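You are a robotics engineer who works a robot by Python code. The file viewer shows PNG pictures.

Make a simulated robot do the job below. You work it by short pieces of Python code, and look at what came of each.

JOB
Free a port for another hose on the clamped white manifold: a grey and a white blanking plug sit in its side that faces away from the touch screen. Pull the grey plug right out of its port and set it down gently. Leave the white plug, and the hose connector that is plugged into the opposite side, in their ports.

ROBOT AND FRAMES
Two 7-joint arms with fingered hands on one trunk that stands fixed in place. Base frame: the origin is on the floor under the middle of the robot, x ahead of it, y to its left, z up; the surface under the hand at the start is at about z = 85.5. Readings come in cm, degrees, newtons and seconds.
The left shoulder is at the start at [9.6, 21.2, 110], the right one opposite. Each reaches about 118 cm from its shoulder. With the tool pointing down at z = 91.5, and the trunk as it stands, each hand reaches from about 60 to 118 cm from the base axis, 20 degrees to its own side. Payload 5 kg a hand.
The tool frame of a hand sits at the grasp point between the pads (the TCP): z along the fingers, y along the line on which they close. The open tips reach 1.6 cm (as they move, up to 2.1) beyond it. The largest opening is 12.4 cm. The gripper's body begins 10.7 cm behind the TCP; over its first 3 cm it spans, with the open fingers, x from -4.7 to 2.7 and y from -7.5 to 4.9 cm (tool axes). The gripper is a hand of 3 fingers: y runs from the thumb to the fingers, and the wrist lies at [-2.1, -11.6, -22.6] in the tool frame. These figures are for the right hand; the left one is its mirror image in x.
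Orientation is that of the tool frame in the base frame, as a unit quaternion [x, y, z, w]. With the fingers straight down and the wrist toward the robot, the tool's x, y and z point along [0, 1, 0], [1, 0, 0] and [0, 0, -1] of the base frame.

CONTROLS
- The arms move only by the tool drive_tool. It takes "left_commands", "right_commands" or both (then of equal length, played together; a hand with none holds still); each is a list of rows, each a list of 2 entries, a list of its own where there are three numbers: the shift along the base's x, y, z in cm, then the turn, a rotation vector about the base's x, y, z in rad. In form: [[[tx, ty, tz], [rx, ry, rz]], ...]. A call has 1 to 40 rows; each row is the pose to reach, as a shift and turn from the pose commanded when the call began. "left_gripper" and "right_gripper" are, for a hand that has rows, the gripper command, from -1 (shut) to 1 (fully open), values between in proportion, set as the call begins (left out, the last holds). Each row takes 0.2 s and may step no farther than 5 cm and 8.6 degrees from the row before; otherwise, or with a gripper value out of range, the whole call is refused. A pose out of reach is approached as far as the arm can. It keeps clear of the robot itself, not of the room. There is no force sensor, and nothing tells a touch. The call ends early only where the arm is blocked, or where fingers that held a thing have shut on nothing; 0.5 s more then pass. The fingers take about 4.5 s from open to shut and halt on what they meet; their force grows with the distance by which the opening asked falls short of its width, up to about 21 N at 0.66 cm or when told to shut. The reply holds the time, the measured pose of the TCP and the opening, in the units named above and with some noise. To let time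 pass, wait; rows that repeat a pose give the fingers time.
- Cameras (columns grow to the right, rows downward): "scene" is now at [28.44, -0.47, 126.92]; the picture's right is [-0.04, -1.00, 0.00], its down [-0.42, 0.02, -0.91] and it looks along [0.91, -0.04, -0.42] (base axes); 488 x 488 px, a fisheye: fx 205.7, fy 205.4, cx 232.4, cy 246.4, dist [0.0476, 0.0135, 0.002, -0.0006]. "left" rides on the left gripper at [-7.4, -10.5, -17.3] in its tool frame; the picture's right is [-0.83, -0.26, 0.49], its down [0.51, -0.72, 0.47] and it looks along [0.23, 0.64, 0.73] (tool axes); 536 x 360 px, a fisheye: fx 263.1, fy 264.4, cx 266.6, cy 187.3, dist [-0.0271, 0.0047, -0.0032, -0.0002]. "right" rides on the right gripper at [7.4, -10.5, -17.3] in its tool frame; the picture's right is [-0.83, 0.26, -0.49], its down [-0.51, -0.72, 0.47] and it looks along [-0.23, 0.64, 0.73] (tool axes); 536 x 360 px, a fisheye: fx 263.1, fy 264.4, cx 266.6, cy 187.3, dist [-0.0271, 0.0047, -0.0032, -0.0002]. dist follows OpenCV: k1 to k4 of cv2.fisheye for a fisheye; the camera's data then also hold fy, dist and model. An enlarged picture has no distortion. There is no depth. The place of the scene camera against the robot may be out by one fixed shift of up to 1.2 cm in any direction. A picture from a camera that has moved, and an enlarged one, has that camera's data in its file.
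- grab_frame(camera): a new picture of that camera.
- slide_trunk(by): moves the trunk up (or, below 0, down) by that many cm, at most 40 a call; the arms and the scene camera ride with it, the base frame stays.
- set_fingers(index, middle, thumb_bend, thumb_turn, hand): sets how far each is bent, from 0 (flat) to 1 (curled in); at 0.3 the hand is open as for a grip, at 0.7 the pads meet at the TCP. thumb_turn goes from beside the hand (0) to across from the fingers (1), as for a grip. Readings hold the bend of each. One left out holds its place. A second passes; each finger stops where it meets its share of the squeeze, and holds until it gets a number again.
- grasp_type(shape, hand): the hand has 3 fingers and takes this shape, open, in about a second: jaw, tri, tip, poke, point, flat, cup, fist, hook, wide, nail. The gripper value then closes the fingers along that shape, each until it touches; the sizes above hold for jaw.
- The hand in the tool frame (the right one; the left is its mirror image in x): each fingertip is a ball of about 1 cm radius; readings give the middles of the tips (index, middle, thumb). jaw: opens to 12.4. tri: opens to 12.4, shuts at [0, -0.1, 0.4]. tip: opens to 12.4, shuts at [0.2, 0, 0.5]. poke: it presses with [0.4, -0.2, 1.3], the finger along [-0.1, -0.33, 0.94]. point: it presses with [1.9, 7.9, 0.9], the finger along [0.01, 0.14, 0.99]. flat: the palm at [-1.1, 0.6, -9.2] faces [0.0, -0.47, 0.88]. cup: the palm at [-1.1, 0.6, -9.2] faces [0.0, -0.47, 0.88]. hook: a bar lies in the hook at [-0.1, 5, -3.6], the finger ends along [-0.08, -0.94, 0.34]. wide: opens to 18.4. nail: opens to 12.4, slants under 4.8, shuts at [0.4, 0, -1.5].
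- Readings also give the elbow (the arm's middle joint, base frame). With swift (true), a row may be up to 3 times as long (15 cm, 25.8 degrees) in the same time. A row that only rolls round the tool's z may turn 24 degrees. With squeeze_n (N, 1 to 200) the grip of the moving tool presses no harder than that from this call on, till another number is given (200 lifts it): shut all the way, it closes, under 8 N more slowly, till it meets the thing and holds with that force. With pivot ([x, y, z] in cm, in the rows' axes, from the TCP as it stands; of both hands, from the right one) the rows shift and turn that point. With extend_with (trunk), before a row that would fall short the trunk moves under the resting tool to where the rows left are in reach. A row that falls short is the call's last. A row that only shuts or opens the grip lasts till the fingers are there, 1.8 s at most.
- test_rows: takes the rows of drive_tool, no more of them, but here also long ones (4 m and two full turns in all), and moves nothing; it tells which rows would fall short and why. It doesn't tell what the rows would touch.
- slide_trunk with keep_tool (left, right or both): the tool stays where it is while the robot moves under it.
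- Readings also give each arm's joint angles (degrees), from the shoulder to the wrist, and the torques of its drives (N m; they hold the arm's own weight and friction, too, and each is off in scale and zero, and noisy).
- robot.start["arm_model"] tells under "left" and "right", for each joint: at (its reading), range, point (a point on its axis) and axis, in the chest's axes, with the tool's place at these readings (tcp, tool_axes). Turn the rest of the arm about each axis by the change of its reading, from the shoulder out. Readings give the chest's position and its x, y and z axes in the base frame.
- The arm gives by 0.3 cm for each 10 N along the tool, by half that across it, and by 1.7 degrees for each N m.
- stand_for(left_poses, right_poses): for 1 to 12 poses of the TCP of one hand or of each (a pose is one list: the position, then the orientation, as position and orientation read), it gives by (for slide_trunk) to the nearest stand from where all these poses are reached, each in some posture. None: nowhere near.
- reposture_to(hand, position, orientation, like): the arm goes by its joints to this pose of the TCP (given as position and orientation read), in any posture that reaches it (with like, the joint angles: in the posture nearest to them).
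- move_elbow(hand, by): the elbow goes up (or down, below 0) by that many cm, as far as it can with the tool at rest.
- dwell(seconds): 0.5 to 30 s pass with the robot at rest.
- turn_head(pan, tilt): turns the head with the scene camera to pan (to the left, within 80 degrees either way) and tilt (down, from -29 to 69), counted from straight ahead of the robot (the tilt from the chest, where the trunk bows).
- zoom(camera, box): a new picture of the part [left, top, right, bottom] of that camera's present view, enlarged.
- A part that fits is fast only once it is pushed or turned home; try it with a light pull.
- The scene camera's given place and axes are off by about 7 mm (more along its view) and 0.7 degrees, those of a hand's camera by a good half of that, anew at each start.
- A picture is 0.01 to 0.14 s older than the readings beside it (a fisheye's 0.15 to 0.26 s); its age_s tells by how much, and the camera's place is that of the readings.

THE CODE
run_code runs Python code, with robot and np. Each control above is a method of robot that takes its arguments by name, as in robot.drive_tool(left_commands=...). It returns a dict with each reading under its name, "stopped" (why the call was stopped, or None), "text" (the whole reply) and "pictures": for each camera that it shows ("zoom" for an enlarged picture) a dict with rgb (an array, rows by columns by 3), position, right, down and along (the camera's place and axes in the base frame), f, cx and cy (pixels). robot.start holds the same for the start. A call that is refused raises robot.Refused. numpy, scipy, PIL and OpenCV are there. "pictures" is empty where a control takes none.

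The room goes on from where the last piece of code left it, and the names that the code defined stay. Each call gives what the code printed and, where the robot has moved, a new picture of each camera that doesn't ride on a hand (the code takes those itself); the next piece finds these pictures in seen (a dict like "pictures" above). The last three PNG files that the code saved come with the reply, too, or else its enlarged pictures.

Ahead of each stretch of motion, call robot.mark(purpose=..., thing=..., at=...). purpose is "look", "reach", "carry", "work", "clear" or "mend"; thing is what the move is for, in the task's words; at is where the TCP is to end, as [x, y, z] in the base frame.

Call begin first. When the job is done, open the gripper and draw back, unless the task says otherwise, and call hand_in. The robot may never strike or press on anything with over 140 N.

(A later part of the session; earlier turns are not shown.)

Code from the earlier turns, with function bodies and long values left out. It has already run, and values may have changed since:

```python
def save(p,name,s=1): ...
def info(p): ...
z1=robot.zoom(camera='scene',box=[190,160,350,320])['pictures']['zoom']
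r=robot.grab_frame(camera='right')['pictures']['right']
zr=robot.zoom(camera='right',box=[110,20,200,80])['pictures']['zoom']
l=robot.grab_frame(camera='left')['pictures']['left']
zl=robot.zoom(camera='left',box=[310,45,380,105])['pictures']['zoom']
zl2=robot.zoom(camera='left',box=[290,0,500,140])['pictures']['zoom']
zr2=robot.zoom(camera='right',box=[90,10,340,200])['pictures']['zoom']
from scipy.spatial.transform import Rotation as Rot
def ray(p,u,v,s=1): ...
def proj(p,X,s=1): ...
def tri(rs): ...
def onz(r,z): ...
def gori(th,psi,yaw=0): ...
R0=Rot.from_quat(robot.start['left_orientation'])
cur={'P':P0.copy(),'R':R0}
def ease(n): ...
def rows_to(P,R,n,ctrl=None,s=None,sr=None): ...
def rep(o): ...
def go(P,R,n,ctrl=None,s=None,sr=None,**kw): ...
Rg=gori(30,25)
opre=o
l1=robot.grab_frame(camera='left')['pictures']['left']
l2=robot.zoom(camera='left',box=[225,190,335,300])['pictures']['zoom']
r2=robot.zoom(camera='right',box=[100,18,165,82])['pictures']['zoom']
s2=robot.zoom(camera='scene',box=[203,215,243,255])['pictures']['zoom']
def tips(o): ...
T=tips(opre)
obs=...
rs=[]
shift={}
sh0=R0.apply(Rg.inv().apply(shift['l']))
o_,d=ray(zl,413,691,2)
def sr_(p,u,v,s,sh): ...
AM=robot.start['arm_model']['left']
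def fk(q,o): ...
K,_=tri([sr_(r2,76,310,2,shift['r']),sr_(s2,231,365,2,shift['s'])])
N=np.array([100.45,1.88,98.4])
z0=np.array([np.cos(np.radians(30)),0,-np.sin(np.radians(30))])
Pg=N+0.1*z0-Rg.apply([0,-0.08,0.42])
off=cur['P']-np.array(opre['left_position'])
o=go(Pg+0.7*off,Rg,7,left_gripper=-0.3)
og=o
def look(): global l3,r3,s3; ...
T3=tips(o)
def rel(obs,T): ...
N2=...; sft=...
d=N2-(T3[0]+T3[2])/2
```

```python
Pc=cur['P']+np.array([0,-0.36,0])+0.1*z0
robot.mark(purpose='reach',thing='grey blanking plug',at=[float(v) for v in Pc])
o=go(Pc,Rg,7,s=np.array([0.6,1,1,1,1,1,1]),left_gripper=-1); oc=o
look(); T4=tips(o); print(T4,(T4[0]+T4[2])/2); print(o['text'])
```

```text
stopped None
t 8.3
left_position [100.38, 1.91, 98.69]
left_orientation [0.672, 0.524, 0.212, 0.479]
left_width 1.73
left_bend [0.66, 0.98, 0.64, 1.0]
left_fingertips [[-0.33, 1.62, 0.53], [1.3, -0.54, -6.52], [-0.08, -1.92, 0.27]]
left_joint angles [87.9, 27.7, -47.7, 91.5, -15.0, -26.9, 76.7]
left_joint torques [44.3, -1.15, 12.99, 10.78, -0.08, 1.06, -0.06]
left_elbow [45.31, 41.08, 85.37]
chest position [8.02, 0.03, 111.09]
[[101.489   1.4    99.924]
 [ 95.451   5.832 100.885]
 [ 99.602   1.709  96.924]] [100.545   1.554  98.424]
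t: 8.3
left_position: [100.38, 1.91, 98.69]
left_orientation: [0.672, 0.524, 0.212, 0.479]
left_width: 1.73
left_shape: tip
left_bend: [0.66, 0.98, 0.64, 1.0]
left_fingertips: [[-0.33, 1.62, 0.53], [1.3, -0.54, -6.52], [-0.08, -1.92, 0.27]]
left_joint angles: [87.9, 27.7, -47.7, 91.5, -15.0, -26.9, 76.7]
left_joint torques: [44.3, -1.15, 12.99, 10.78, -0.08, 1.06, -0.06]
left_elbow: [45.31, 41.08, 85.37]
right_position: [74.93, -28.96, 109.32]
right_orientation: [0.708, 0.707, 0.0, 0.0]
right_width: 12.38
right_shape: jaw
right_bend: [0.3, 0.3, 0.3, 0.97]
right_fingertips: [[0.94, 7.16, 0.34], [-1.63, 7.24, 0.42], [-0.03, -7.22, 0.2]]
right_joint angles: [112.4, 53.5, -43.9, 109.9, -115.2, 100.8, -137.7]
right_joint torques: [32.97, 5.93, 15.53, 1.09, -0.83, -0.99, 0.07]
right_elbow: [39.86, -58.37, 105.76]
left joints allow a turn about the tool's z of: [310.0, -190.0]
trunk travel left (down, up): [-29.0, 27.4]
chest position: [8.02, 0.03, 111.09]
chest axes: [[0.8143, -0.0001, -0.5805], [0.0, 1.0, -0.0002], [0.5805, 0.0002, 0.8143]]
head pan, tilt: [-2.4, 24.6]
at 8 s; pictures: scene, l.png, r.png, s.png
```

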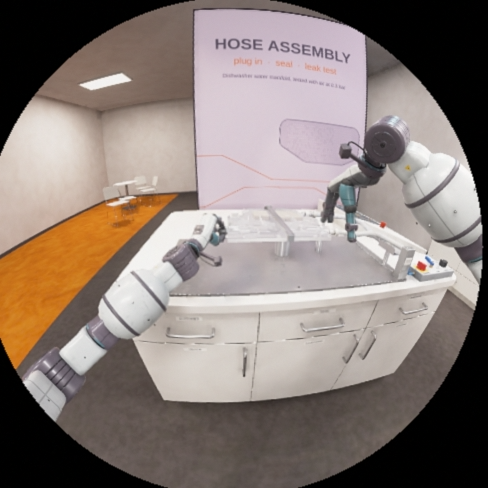

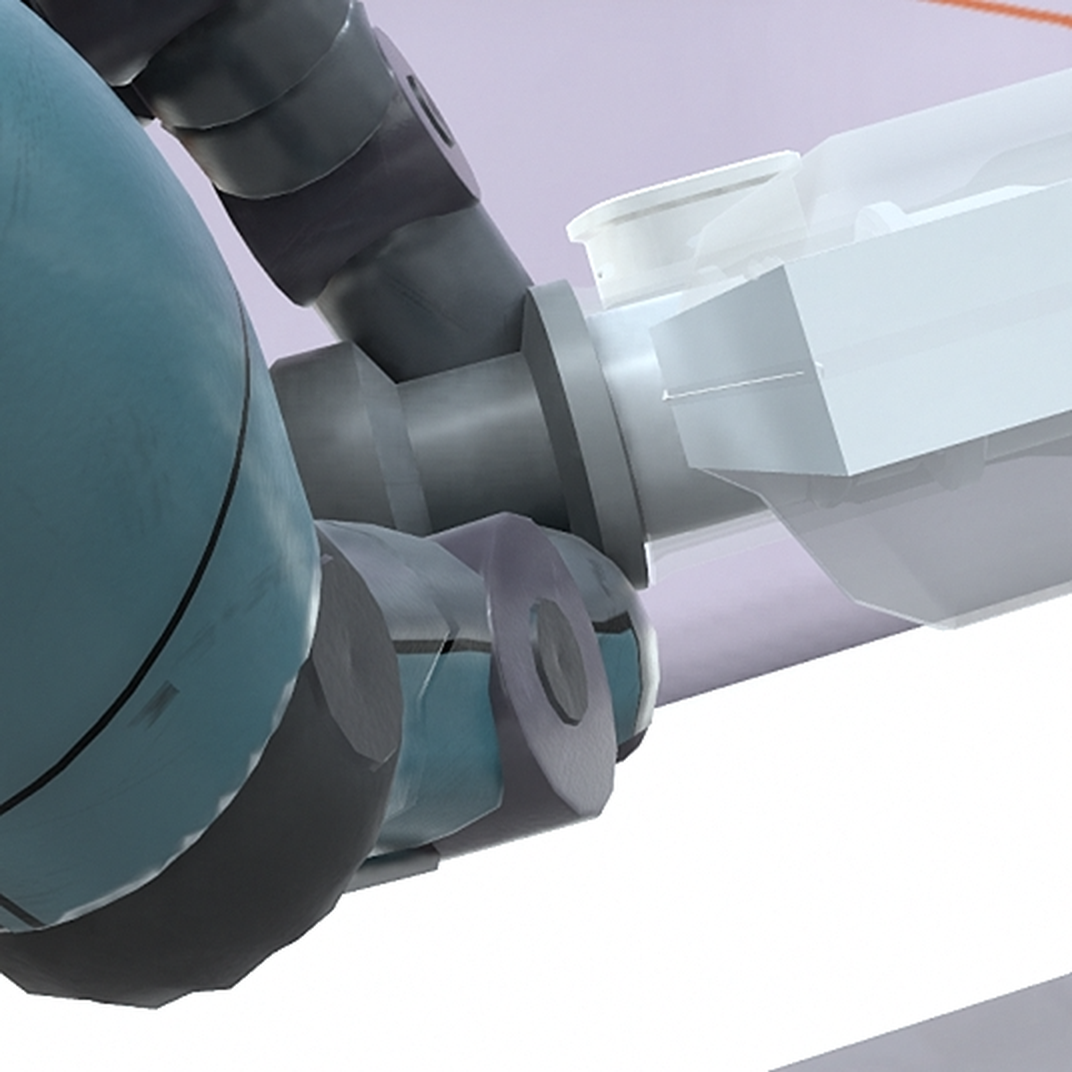

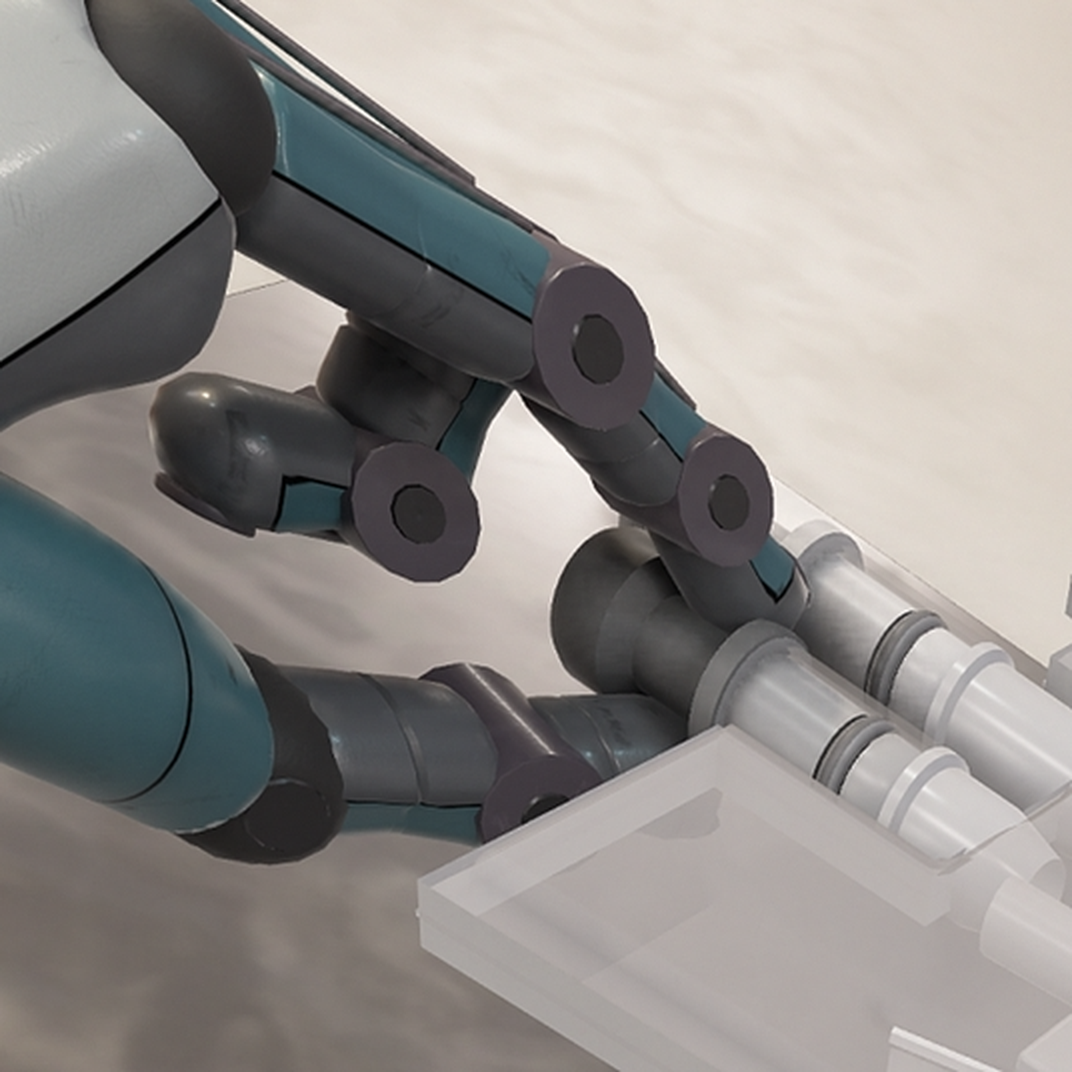

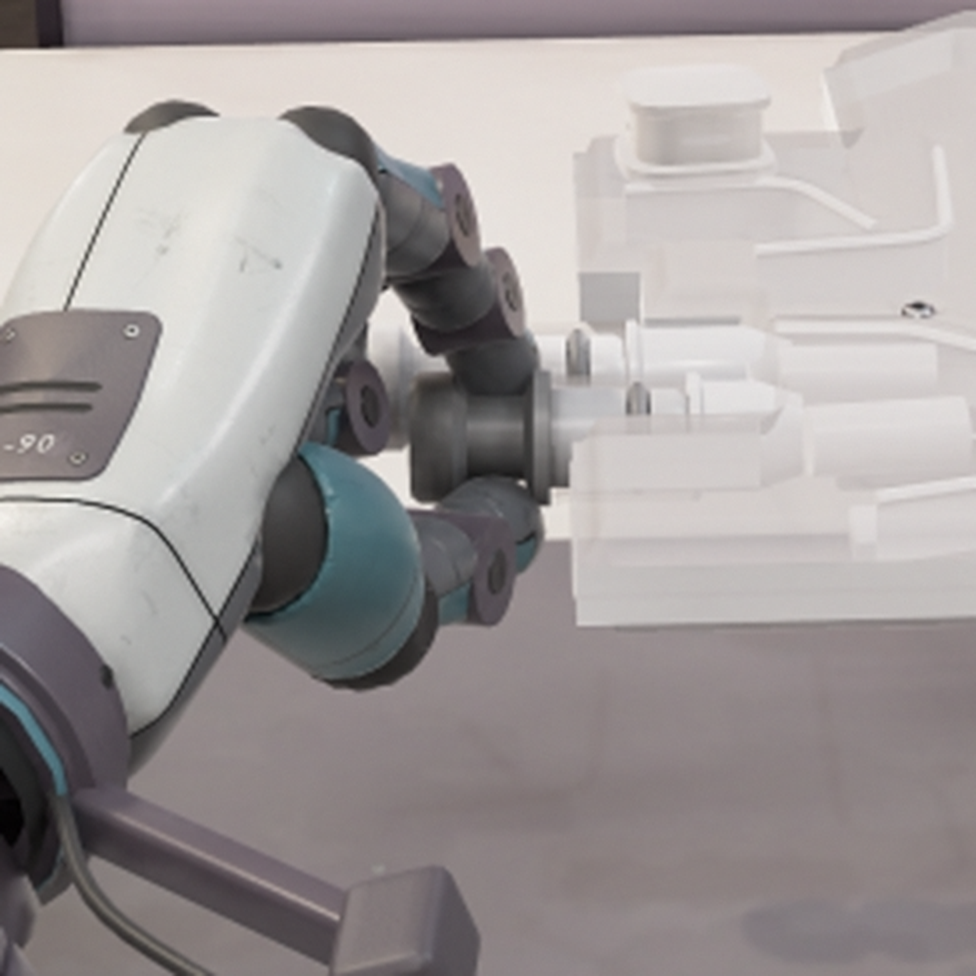

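```python
robot.mark(purpose='work',thing='grey blanking plug',at=[float(v) for v in Pc+[0,6,0]])
o=go(Pc+[0,2.0,-0.05],Rg,8,s=np.arange(1,9)/8)
look(); T5=tips(o); print(T5,(T5[0]+T5[2])/2, cur['P'])
```

```text
stopped None
t 10.4
left_position [100.12, 2.53, 98.67]
left_orientation [0.676, 0.52, 0.212, 0.478]
left_width 1.6
left_bend [0.66, 1.0, 0.64, 1.0]
left_fingertips [[-0.28, 1.49, 0.58], [1.27, -0.24, -7.15], [-0.42, -1.88, 0.31]]
left_joint angles [87.9, 28.9, -47.7, 91.7, -13.8, -25.5, 76.4]
left_joint torques [44.03, 18.97, 22.99, 1.34, -2.1, -3.59, -0.88]
left_elbow [45.15, 41.73, 85.6]
chest position [8.01, -0.19, 111.1]
[[101.216   2.025  99.756]
 [ 94.87    6.722 101.438]
 [ 99.268   2.024  96.99 ]] [100.242   2.025  98.373] [100.288   3.727  98.688]
at 10 s; pictures: scene, l.png, r.png, s.png
```

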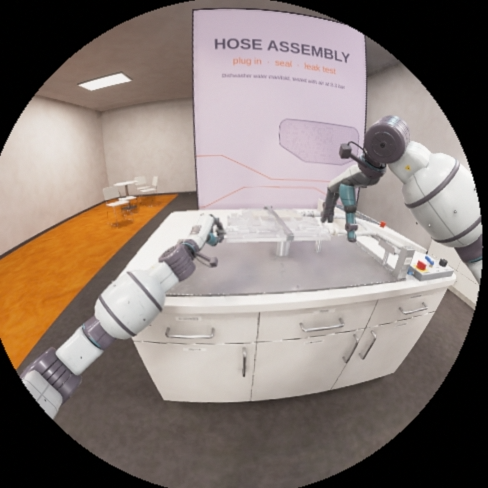

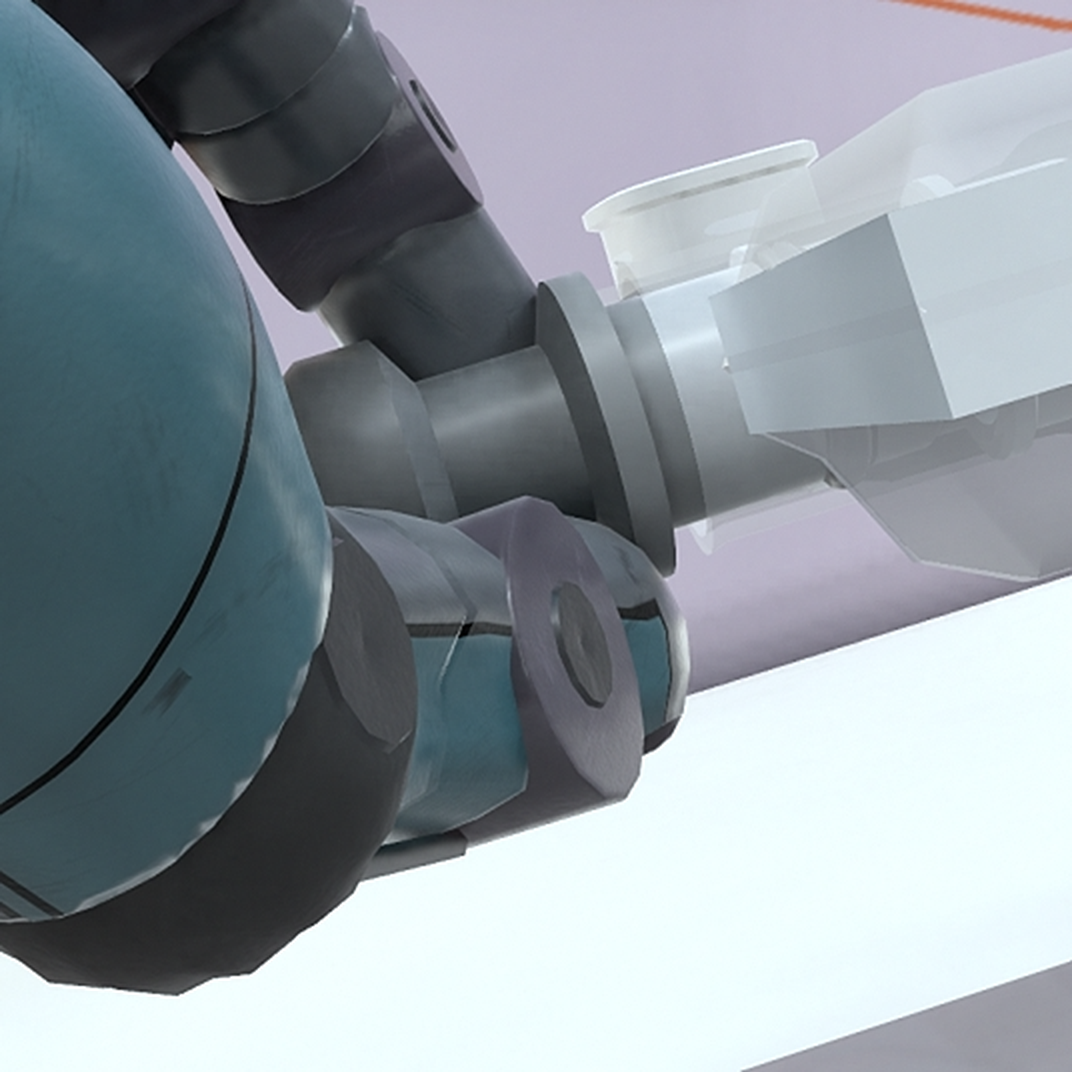

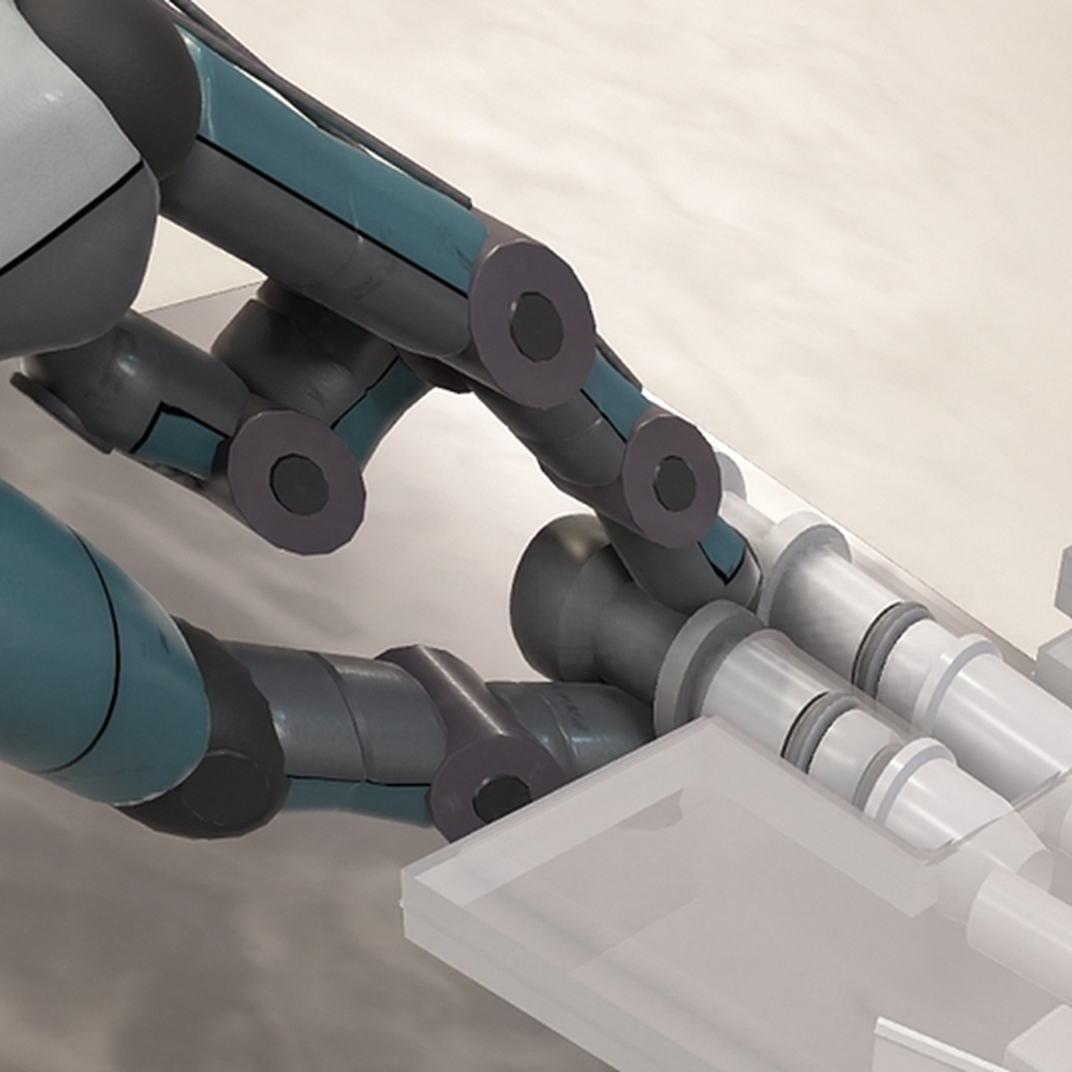

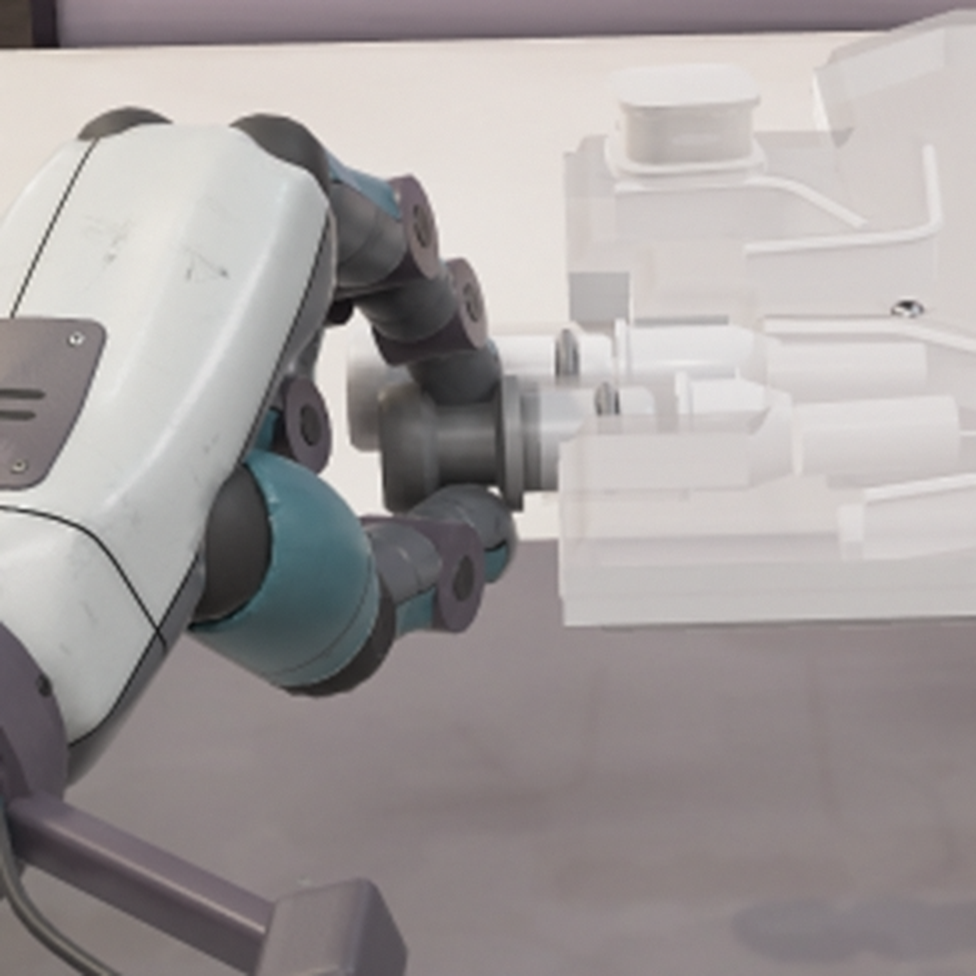

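```python
def jac(o):
    q=np.array(o['left_joint angles'],float); J=[]
    p0=fk(q,o)[0][-1]
    for i in range(7):
        q2=q.copy();q2[i]+=0.01; J.append((fk(q2,o)[0][-1]-p0)/100/np.radians(0.01))
    return np.array(J)
def force(o,ref):
    J=jac(o); dt=np.array(o['left_joint torques'])-np.array(ref['left_joint torques'])
    w=1/np.array([1.2,1.2,0.8,0.8,0.25,0.25,0.15])
    F=np.linalg.lstsq(J*w[:,None],dt*w,rcond=None)[0]; return F,dt-J@F
print(force(oc,og)); print(force(o,og)); op1=o
```

```text
(array([-0.338, -3.306,  0.399]), array([-0.063, -0.624,  0.488,  0.242,  0.23 , -0.086, -0.119]))
(array([-3.099, 22.312,  0.817]), array([-0.35 , -0.247,  0.309, -0.032,  0.011,  0.085, -0.139]))
at 10 s; pictures: none, as the robot has not moved
```

```python
Pn=cur['P']+[0.22,2.2,0]
o=go(Pn,Rg,9,ctrl=[cur['P']+[0.3,0.6,0],cur['P']+[0.22,1.4,0]],s=np.arange(1,10)/9)
look(); T5=tips(o); print(T5,(T5[0]+T5[2])/2, cur['P']); print(force(o,og)); op2=o
```

```text
stopped None
t 12.4
left_position [100.5, 5.97, 98.65]
left_orientation [0.674, 0.522, 0.213, 0.478]
left_width 1.34
left_bend [0.65, 1.0, 0.64, 1.0]
left_fingertips [[-0.22, 1.45, 0.45], [1.27, -0.24, -7.15], [-0.08, -2.02, 0.34]]
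left_joint angles [87.7, 31.3, -47.0, 91.7, -12.3, -24.0, 76.2]
left_joint torques [44.55, 2.06, 15.38, 9.45, -0.32, 0.47, 0.12]
left_elbow [44.66, 43.54, 85.87]
chest position [8.02, 0.05, 111.22]
[[101.498   5.583  99.749]
 [ 95.226  10.136 101.409]
 [ 99.729   5.751  96.763]] [100.613   5.667  98.256] [100.508   5.927  98.688]
(array([-1.224,  0.701,  1.379]), array([-0.606, -0.396,  0.786, -0.179,  0.318, -0.061,  0.151]))
at 12 s; pictures: scene, l.png, r.png, s.png
```

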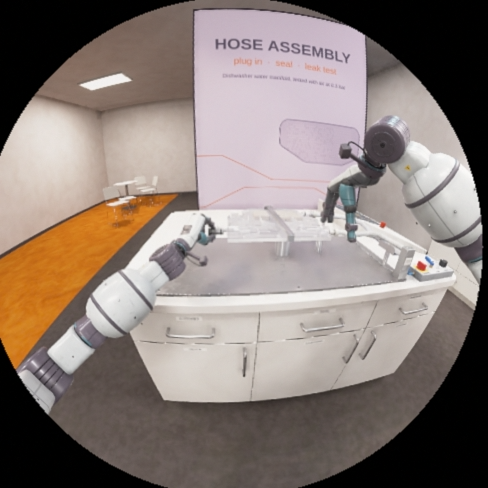

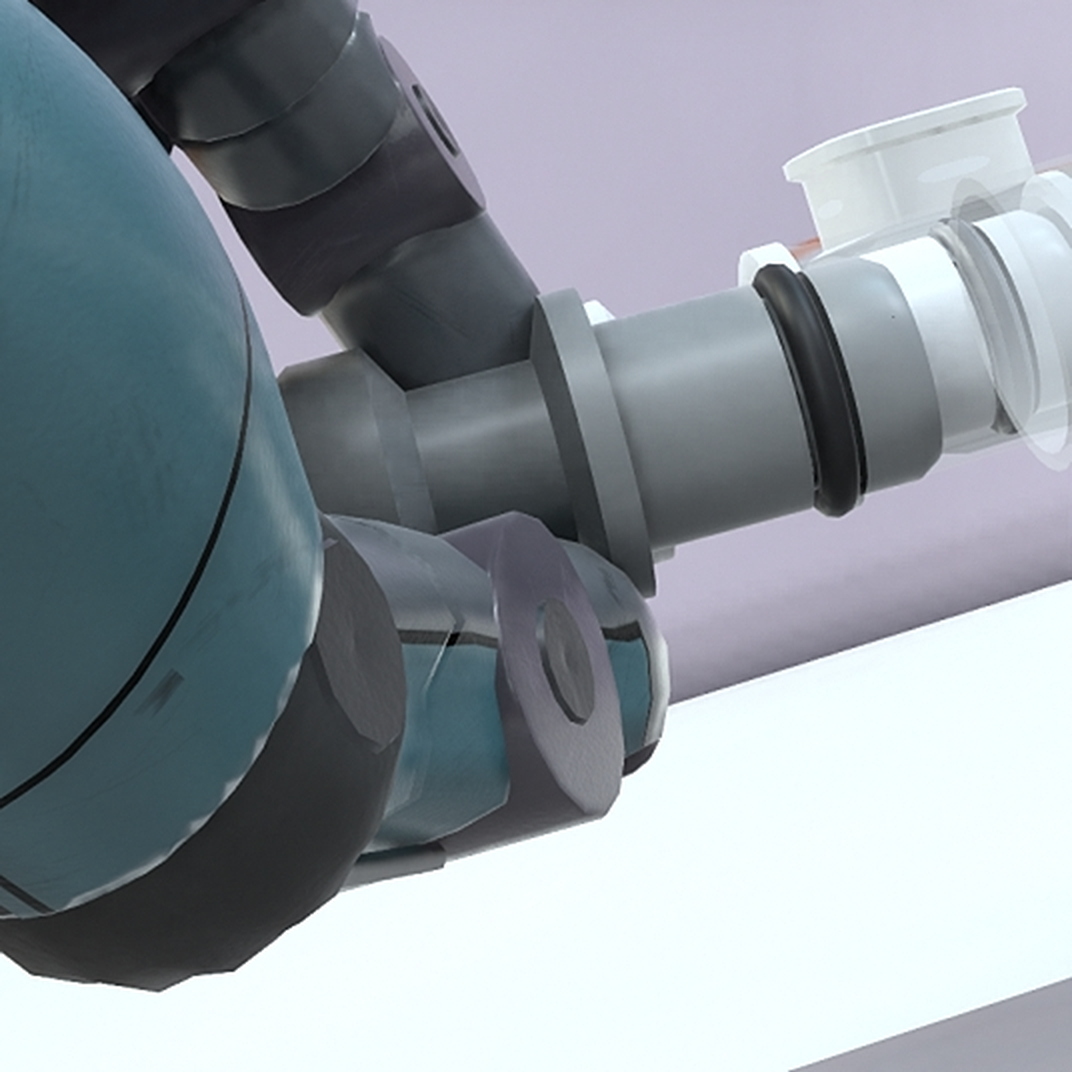

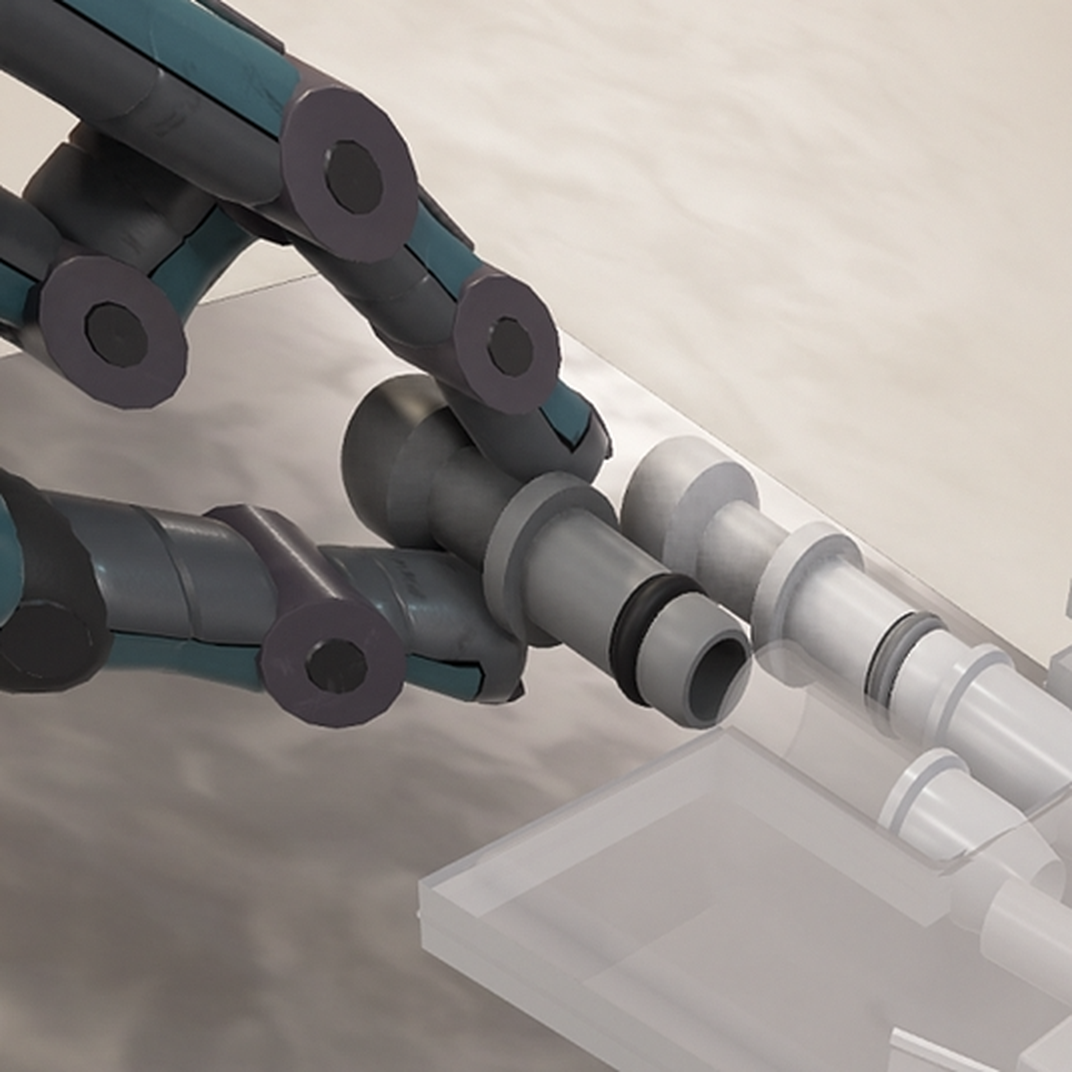

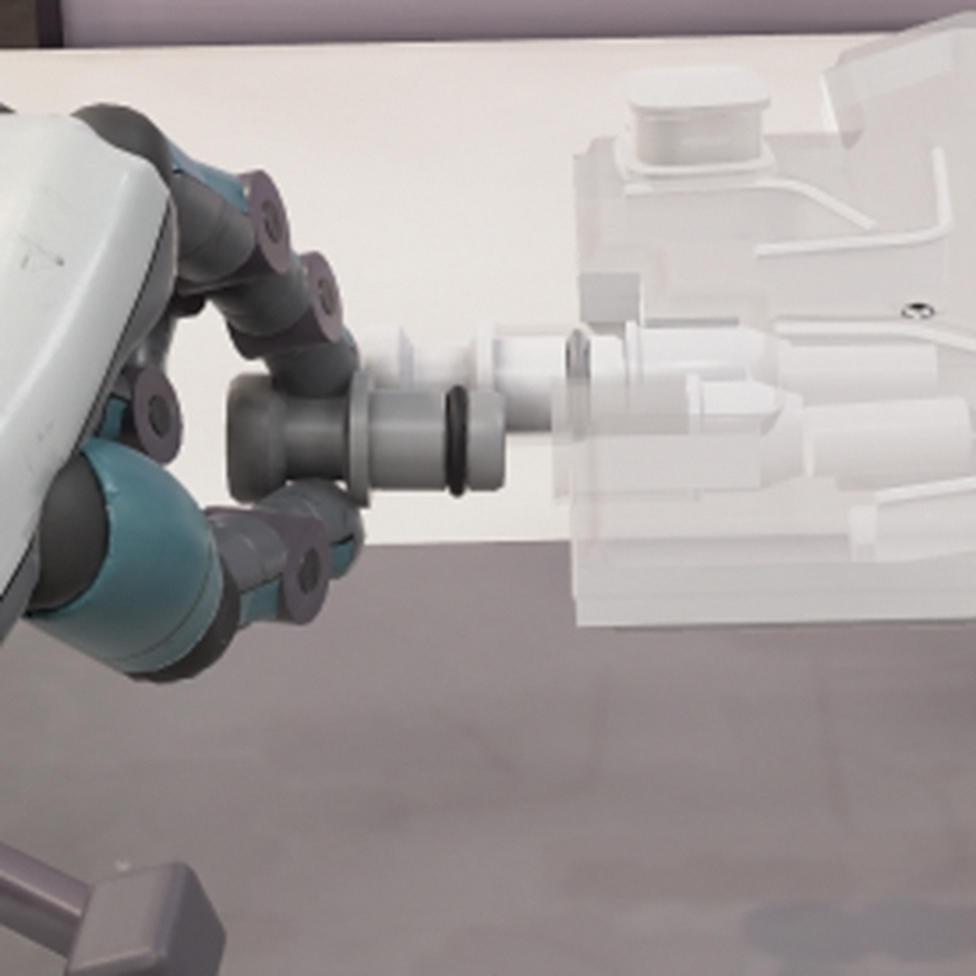

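```python
Rp=gori(90,25); Ph=np.array([98.5,14.0,89.2])
n=16; s=ease(n); sr=np.clip((np.arange(1,n+1)-2)/(n-3),0,1); sr=(1-np.cos(np.pi*sr))/2
ctrl=[cur['P']+[0,7,0],Ph+[0,0,7]]
rows=rows_to(Ph,Rp,n,ctrl,s,sr)
t=robot.test_rows(left_commands=rows+[[list(np.array(rows[-1][0])+[0,0,-2.2]),rows[-1][1]]]); print(t['text'])
if 'every row is in reach' in t['text']:
    robot.mark(purpose='carry',thing='grey blanking plug',at=[98.5,14.0,87.4])
    o=go(Ph,Rp,n,ctrl,s,sr); oh=o
    l4=robot.grab_frame(camera='left')['pictures']['left']; save(l4,'l.png',2)
    u=proj(r,Ph)[0]; r4=robot.zoom(camera='right',box=[int(u[0]-25),int(u[1]-25),int(u[0]+25),int(u[1]+25)])['pictures']['zoom']; save(r4,'r.png',2)
    u=proj(robot.start['pictures']['scene'],Ph-shift['s'])[0]; s4=robot.zoom(camera='scene',box=[int(u[0]-20),int(u[1]-20),int(u[0]+20),int(u[1]+20)])['pictures']['zoom']; save(s4,'s.png',2)
    print(tips(o))
```

```text
every row is in reach
left fingertips at the last pose, as now bent (base frame): [[100.0, 13.6, 86.6], [98.3, 18.2, 92.8], [96.5, 13.8, 86.6]]
stopped None
t 16.1
left_position [98.56, 14.0, 89.05]
left_orientation [0.691, 0.69, -0.152, 0.155]
left_width 1.55
left_bend [0.65, 1.0, 0.64, 1.0]
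left_fingertips [[-0.19, 1.54, 0.54], [1.27, -0.24, -7.15], [-0.26, -2.02, 0.26]]
left_joint angles [117.1, 38.4, -77.5, 75.0, 76.3, -51.7, 45.6]
left_joint torques [48.01, -0.15, 16.53, 2.71, 0.15, 1.11, -0.13]
left_elbow [48.82, 48.35, 104.8]
chest position [8.01, 0.04, 111.27]
[[100.102  13.598  88.648]
 [ 98.296  18.18   94.987]
 [ 96.54   13.655  88.916]]
at 16 s; pictures: scene, l.png, r.png, s.png
```

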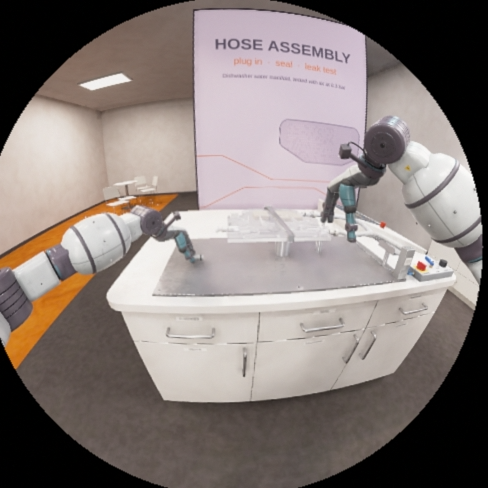

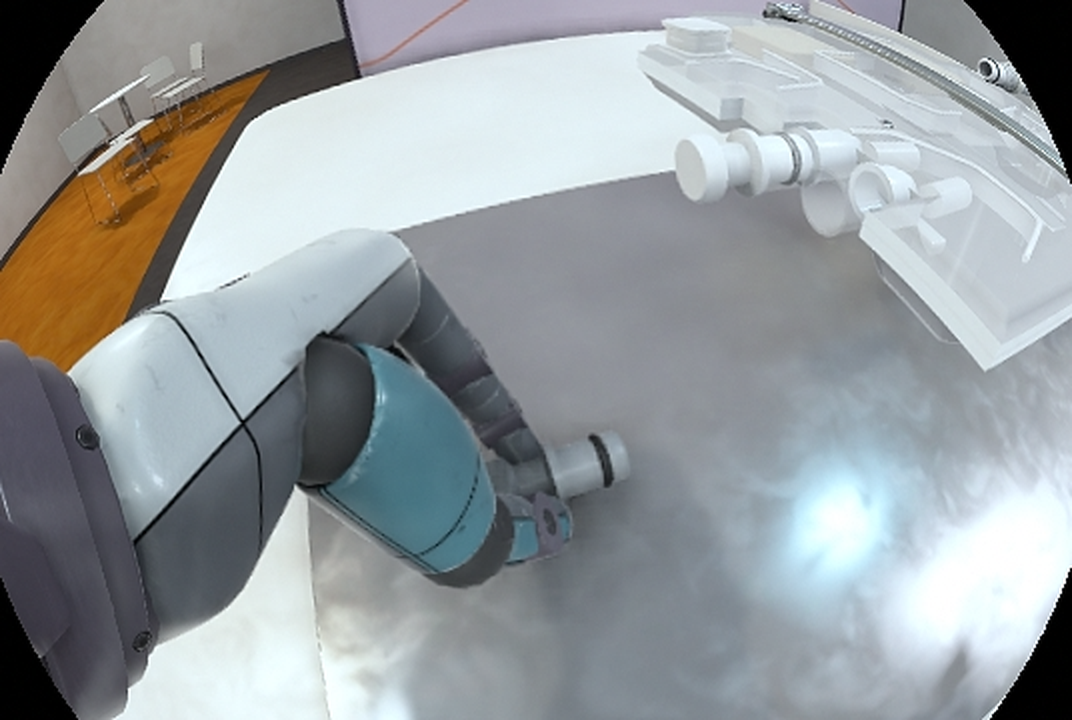

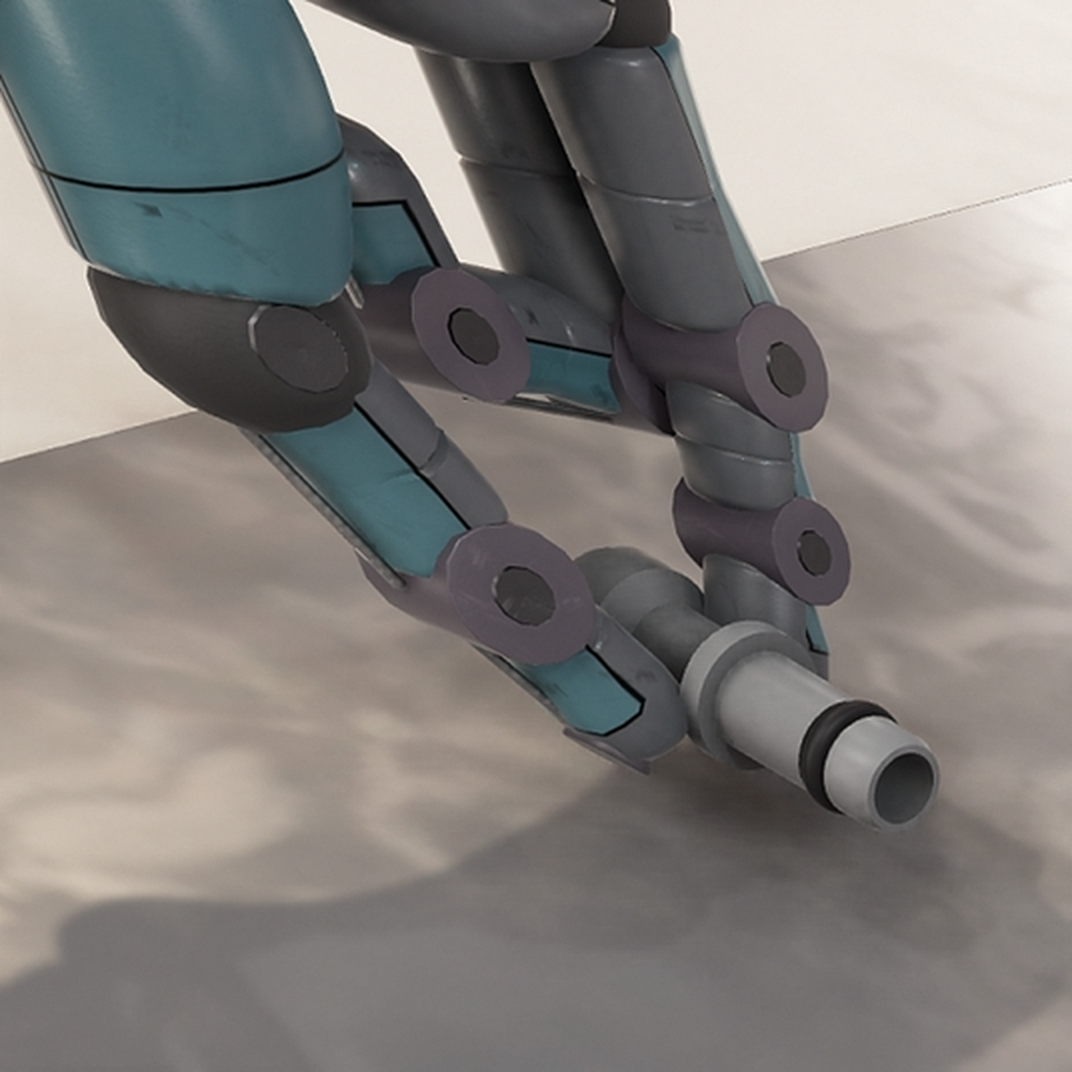

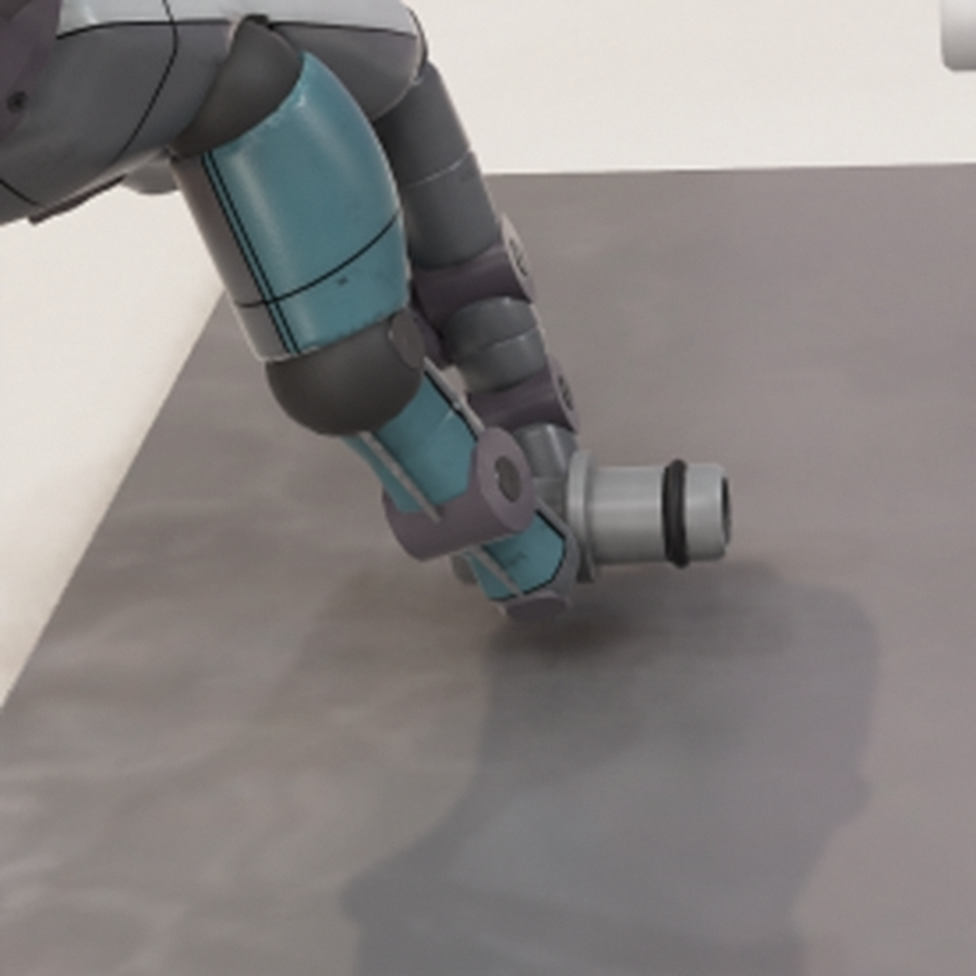

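```python
l5=robot.zoom(camera='left',box=[130,190,330,360])['pictures']['zoom']; save(l5,'l.png',2)
shl=Rp.apply(Rg.inv().apply((shift['l']+sft['l'])/2)); shr=(shift['r']+sft['r'])/2; shs=(shift['s']+sft['s'])/2
def yz(rs):
    A=[];b=[]
    for o_,d in rs:
        nn=np.array([d[2],-d[1]]);nn/=np.linalg.norm(nn);A.append(nn);b.append(nn@o_[1:])
    x=np.linalg.lstsq(np.array(A),np.array(b),rcond=None)[0];return x,np.array(A)@x-b
print('edge',yz([sr_(l4,308,500,2,shl),sr_(l4,324,700,2,shl),sr_(r4,0,462,2,shr),sr_(r4,1070,180,2,shr),sr_(s4,0,712,2,shs),sr_(s4,222,292,2,shs)]))
print('oring',tri([sr_(l4,600,460,2,shl),sr_(r4,848,756,2,shr),sr_(s4,677,513,2,shs)]))
```

```text
edge (array([24.926, 85.484]), array([ 0.168,  0.263,  0.05 ,  0.068, -0.216, -0.326]))
oring (array([98.561, 10.427, 88.706]), array([0.164, 0.04 , 0.155]))
at 16 s; pictures: l.png
```

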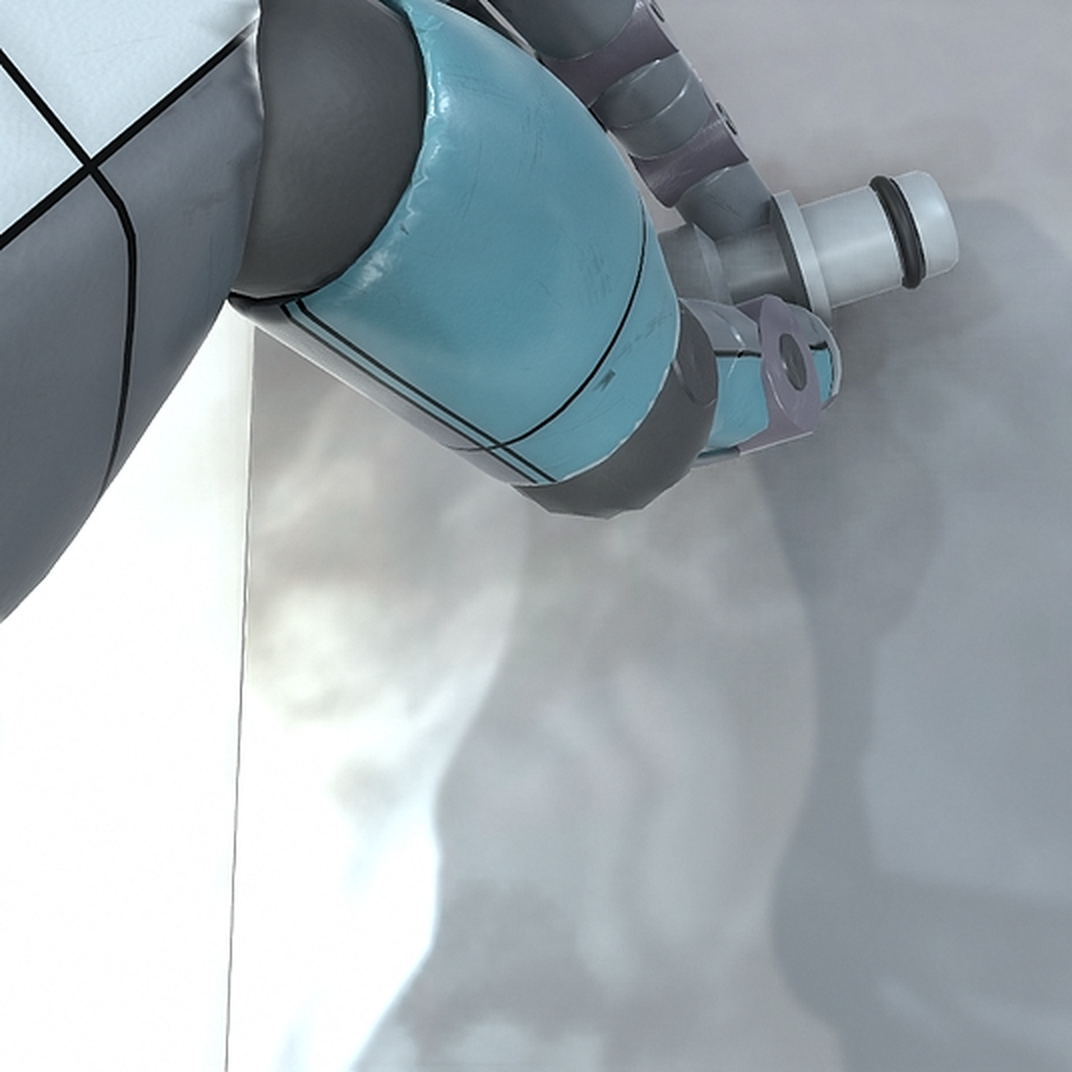

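```python
Pd=np.array([98.5,14.0,87.2])
robot.mark(purpose='carry',thing='grey blanking plug',at=[float(v) for v in Pd])
o=go(Pd,Rp,7,s=np.array([0.2,0.45,0.65,0.79,0.89,0.96,1.0])); od=o
print(force(o,oh))
def look2():
    global l5,r5,s5
    l5=robot.zoom(camera='left',box=[220,185,340,305])['pictures']['zoom']; save(l5,'l.png',2)
    u=proj(r,Ph)[0]; r5=robot.zoom(camera='right',box=[int(u[0]-25),int(u[1]-25),int(u[0]+25),int(u[1]+25)])['pictures']['zoom']; save(r5,'r.png',2)
    u=proj(robot.start['pictures']['scene'],Ph-shift['s'])[0]; s5=robot.zoom(camera='scene',box=[int(u[0]-20),int(u[1]-20),int(u[0]+20),int(u[1]+20)])['pictures']['zoom']; save(s5,'s.png',2)
look2()
```

```text
stopped None
t 17.9
left_position [98.58, 14.1, 87.57]
left_orientation [0.69, 0.69, -0.152, 0.156]
left_width 1.46
left_bend [0.65, 1.0, 0.64, 1.0]
left_fingertips [[-0.37, 1.49, 0.5], [1.27, -0.24, -7.15], [-0.35, -1.92, 0.33]]
left_joint angles [116.5, 38.5, -78.7, 74.8, 76.2, -49.9, 45.6]
left_joint torques [41.94, -1.07, 11.91, 2.84, 0.34, -0.13, -0.28]
left_elbow [48.6, 48.14, 104.46]
chest position [7.82, -0.07, 111.17]
(array([-1.485, -0.918, -6.892]), array([ 0.4  , -0.053, -0.263, -0.188,  0.04 , -0.022,  0.052]))
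at 18 s; pictures: scene, l.png, r.png, s.png
```

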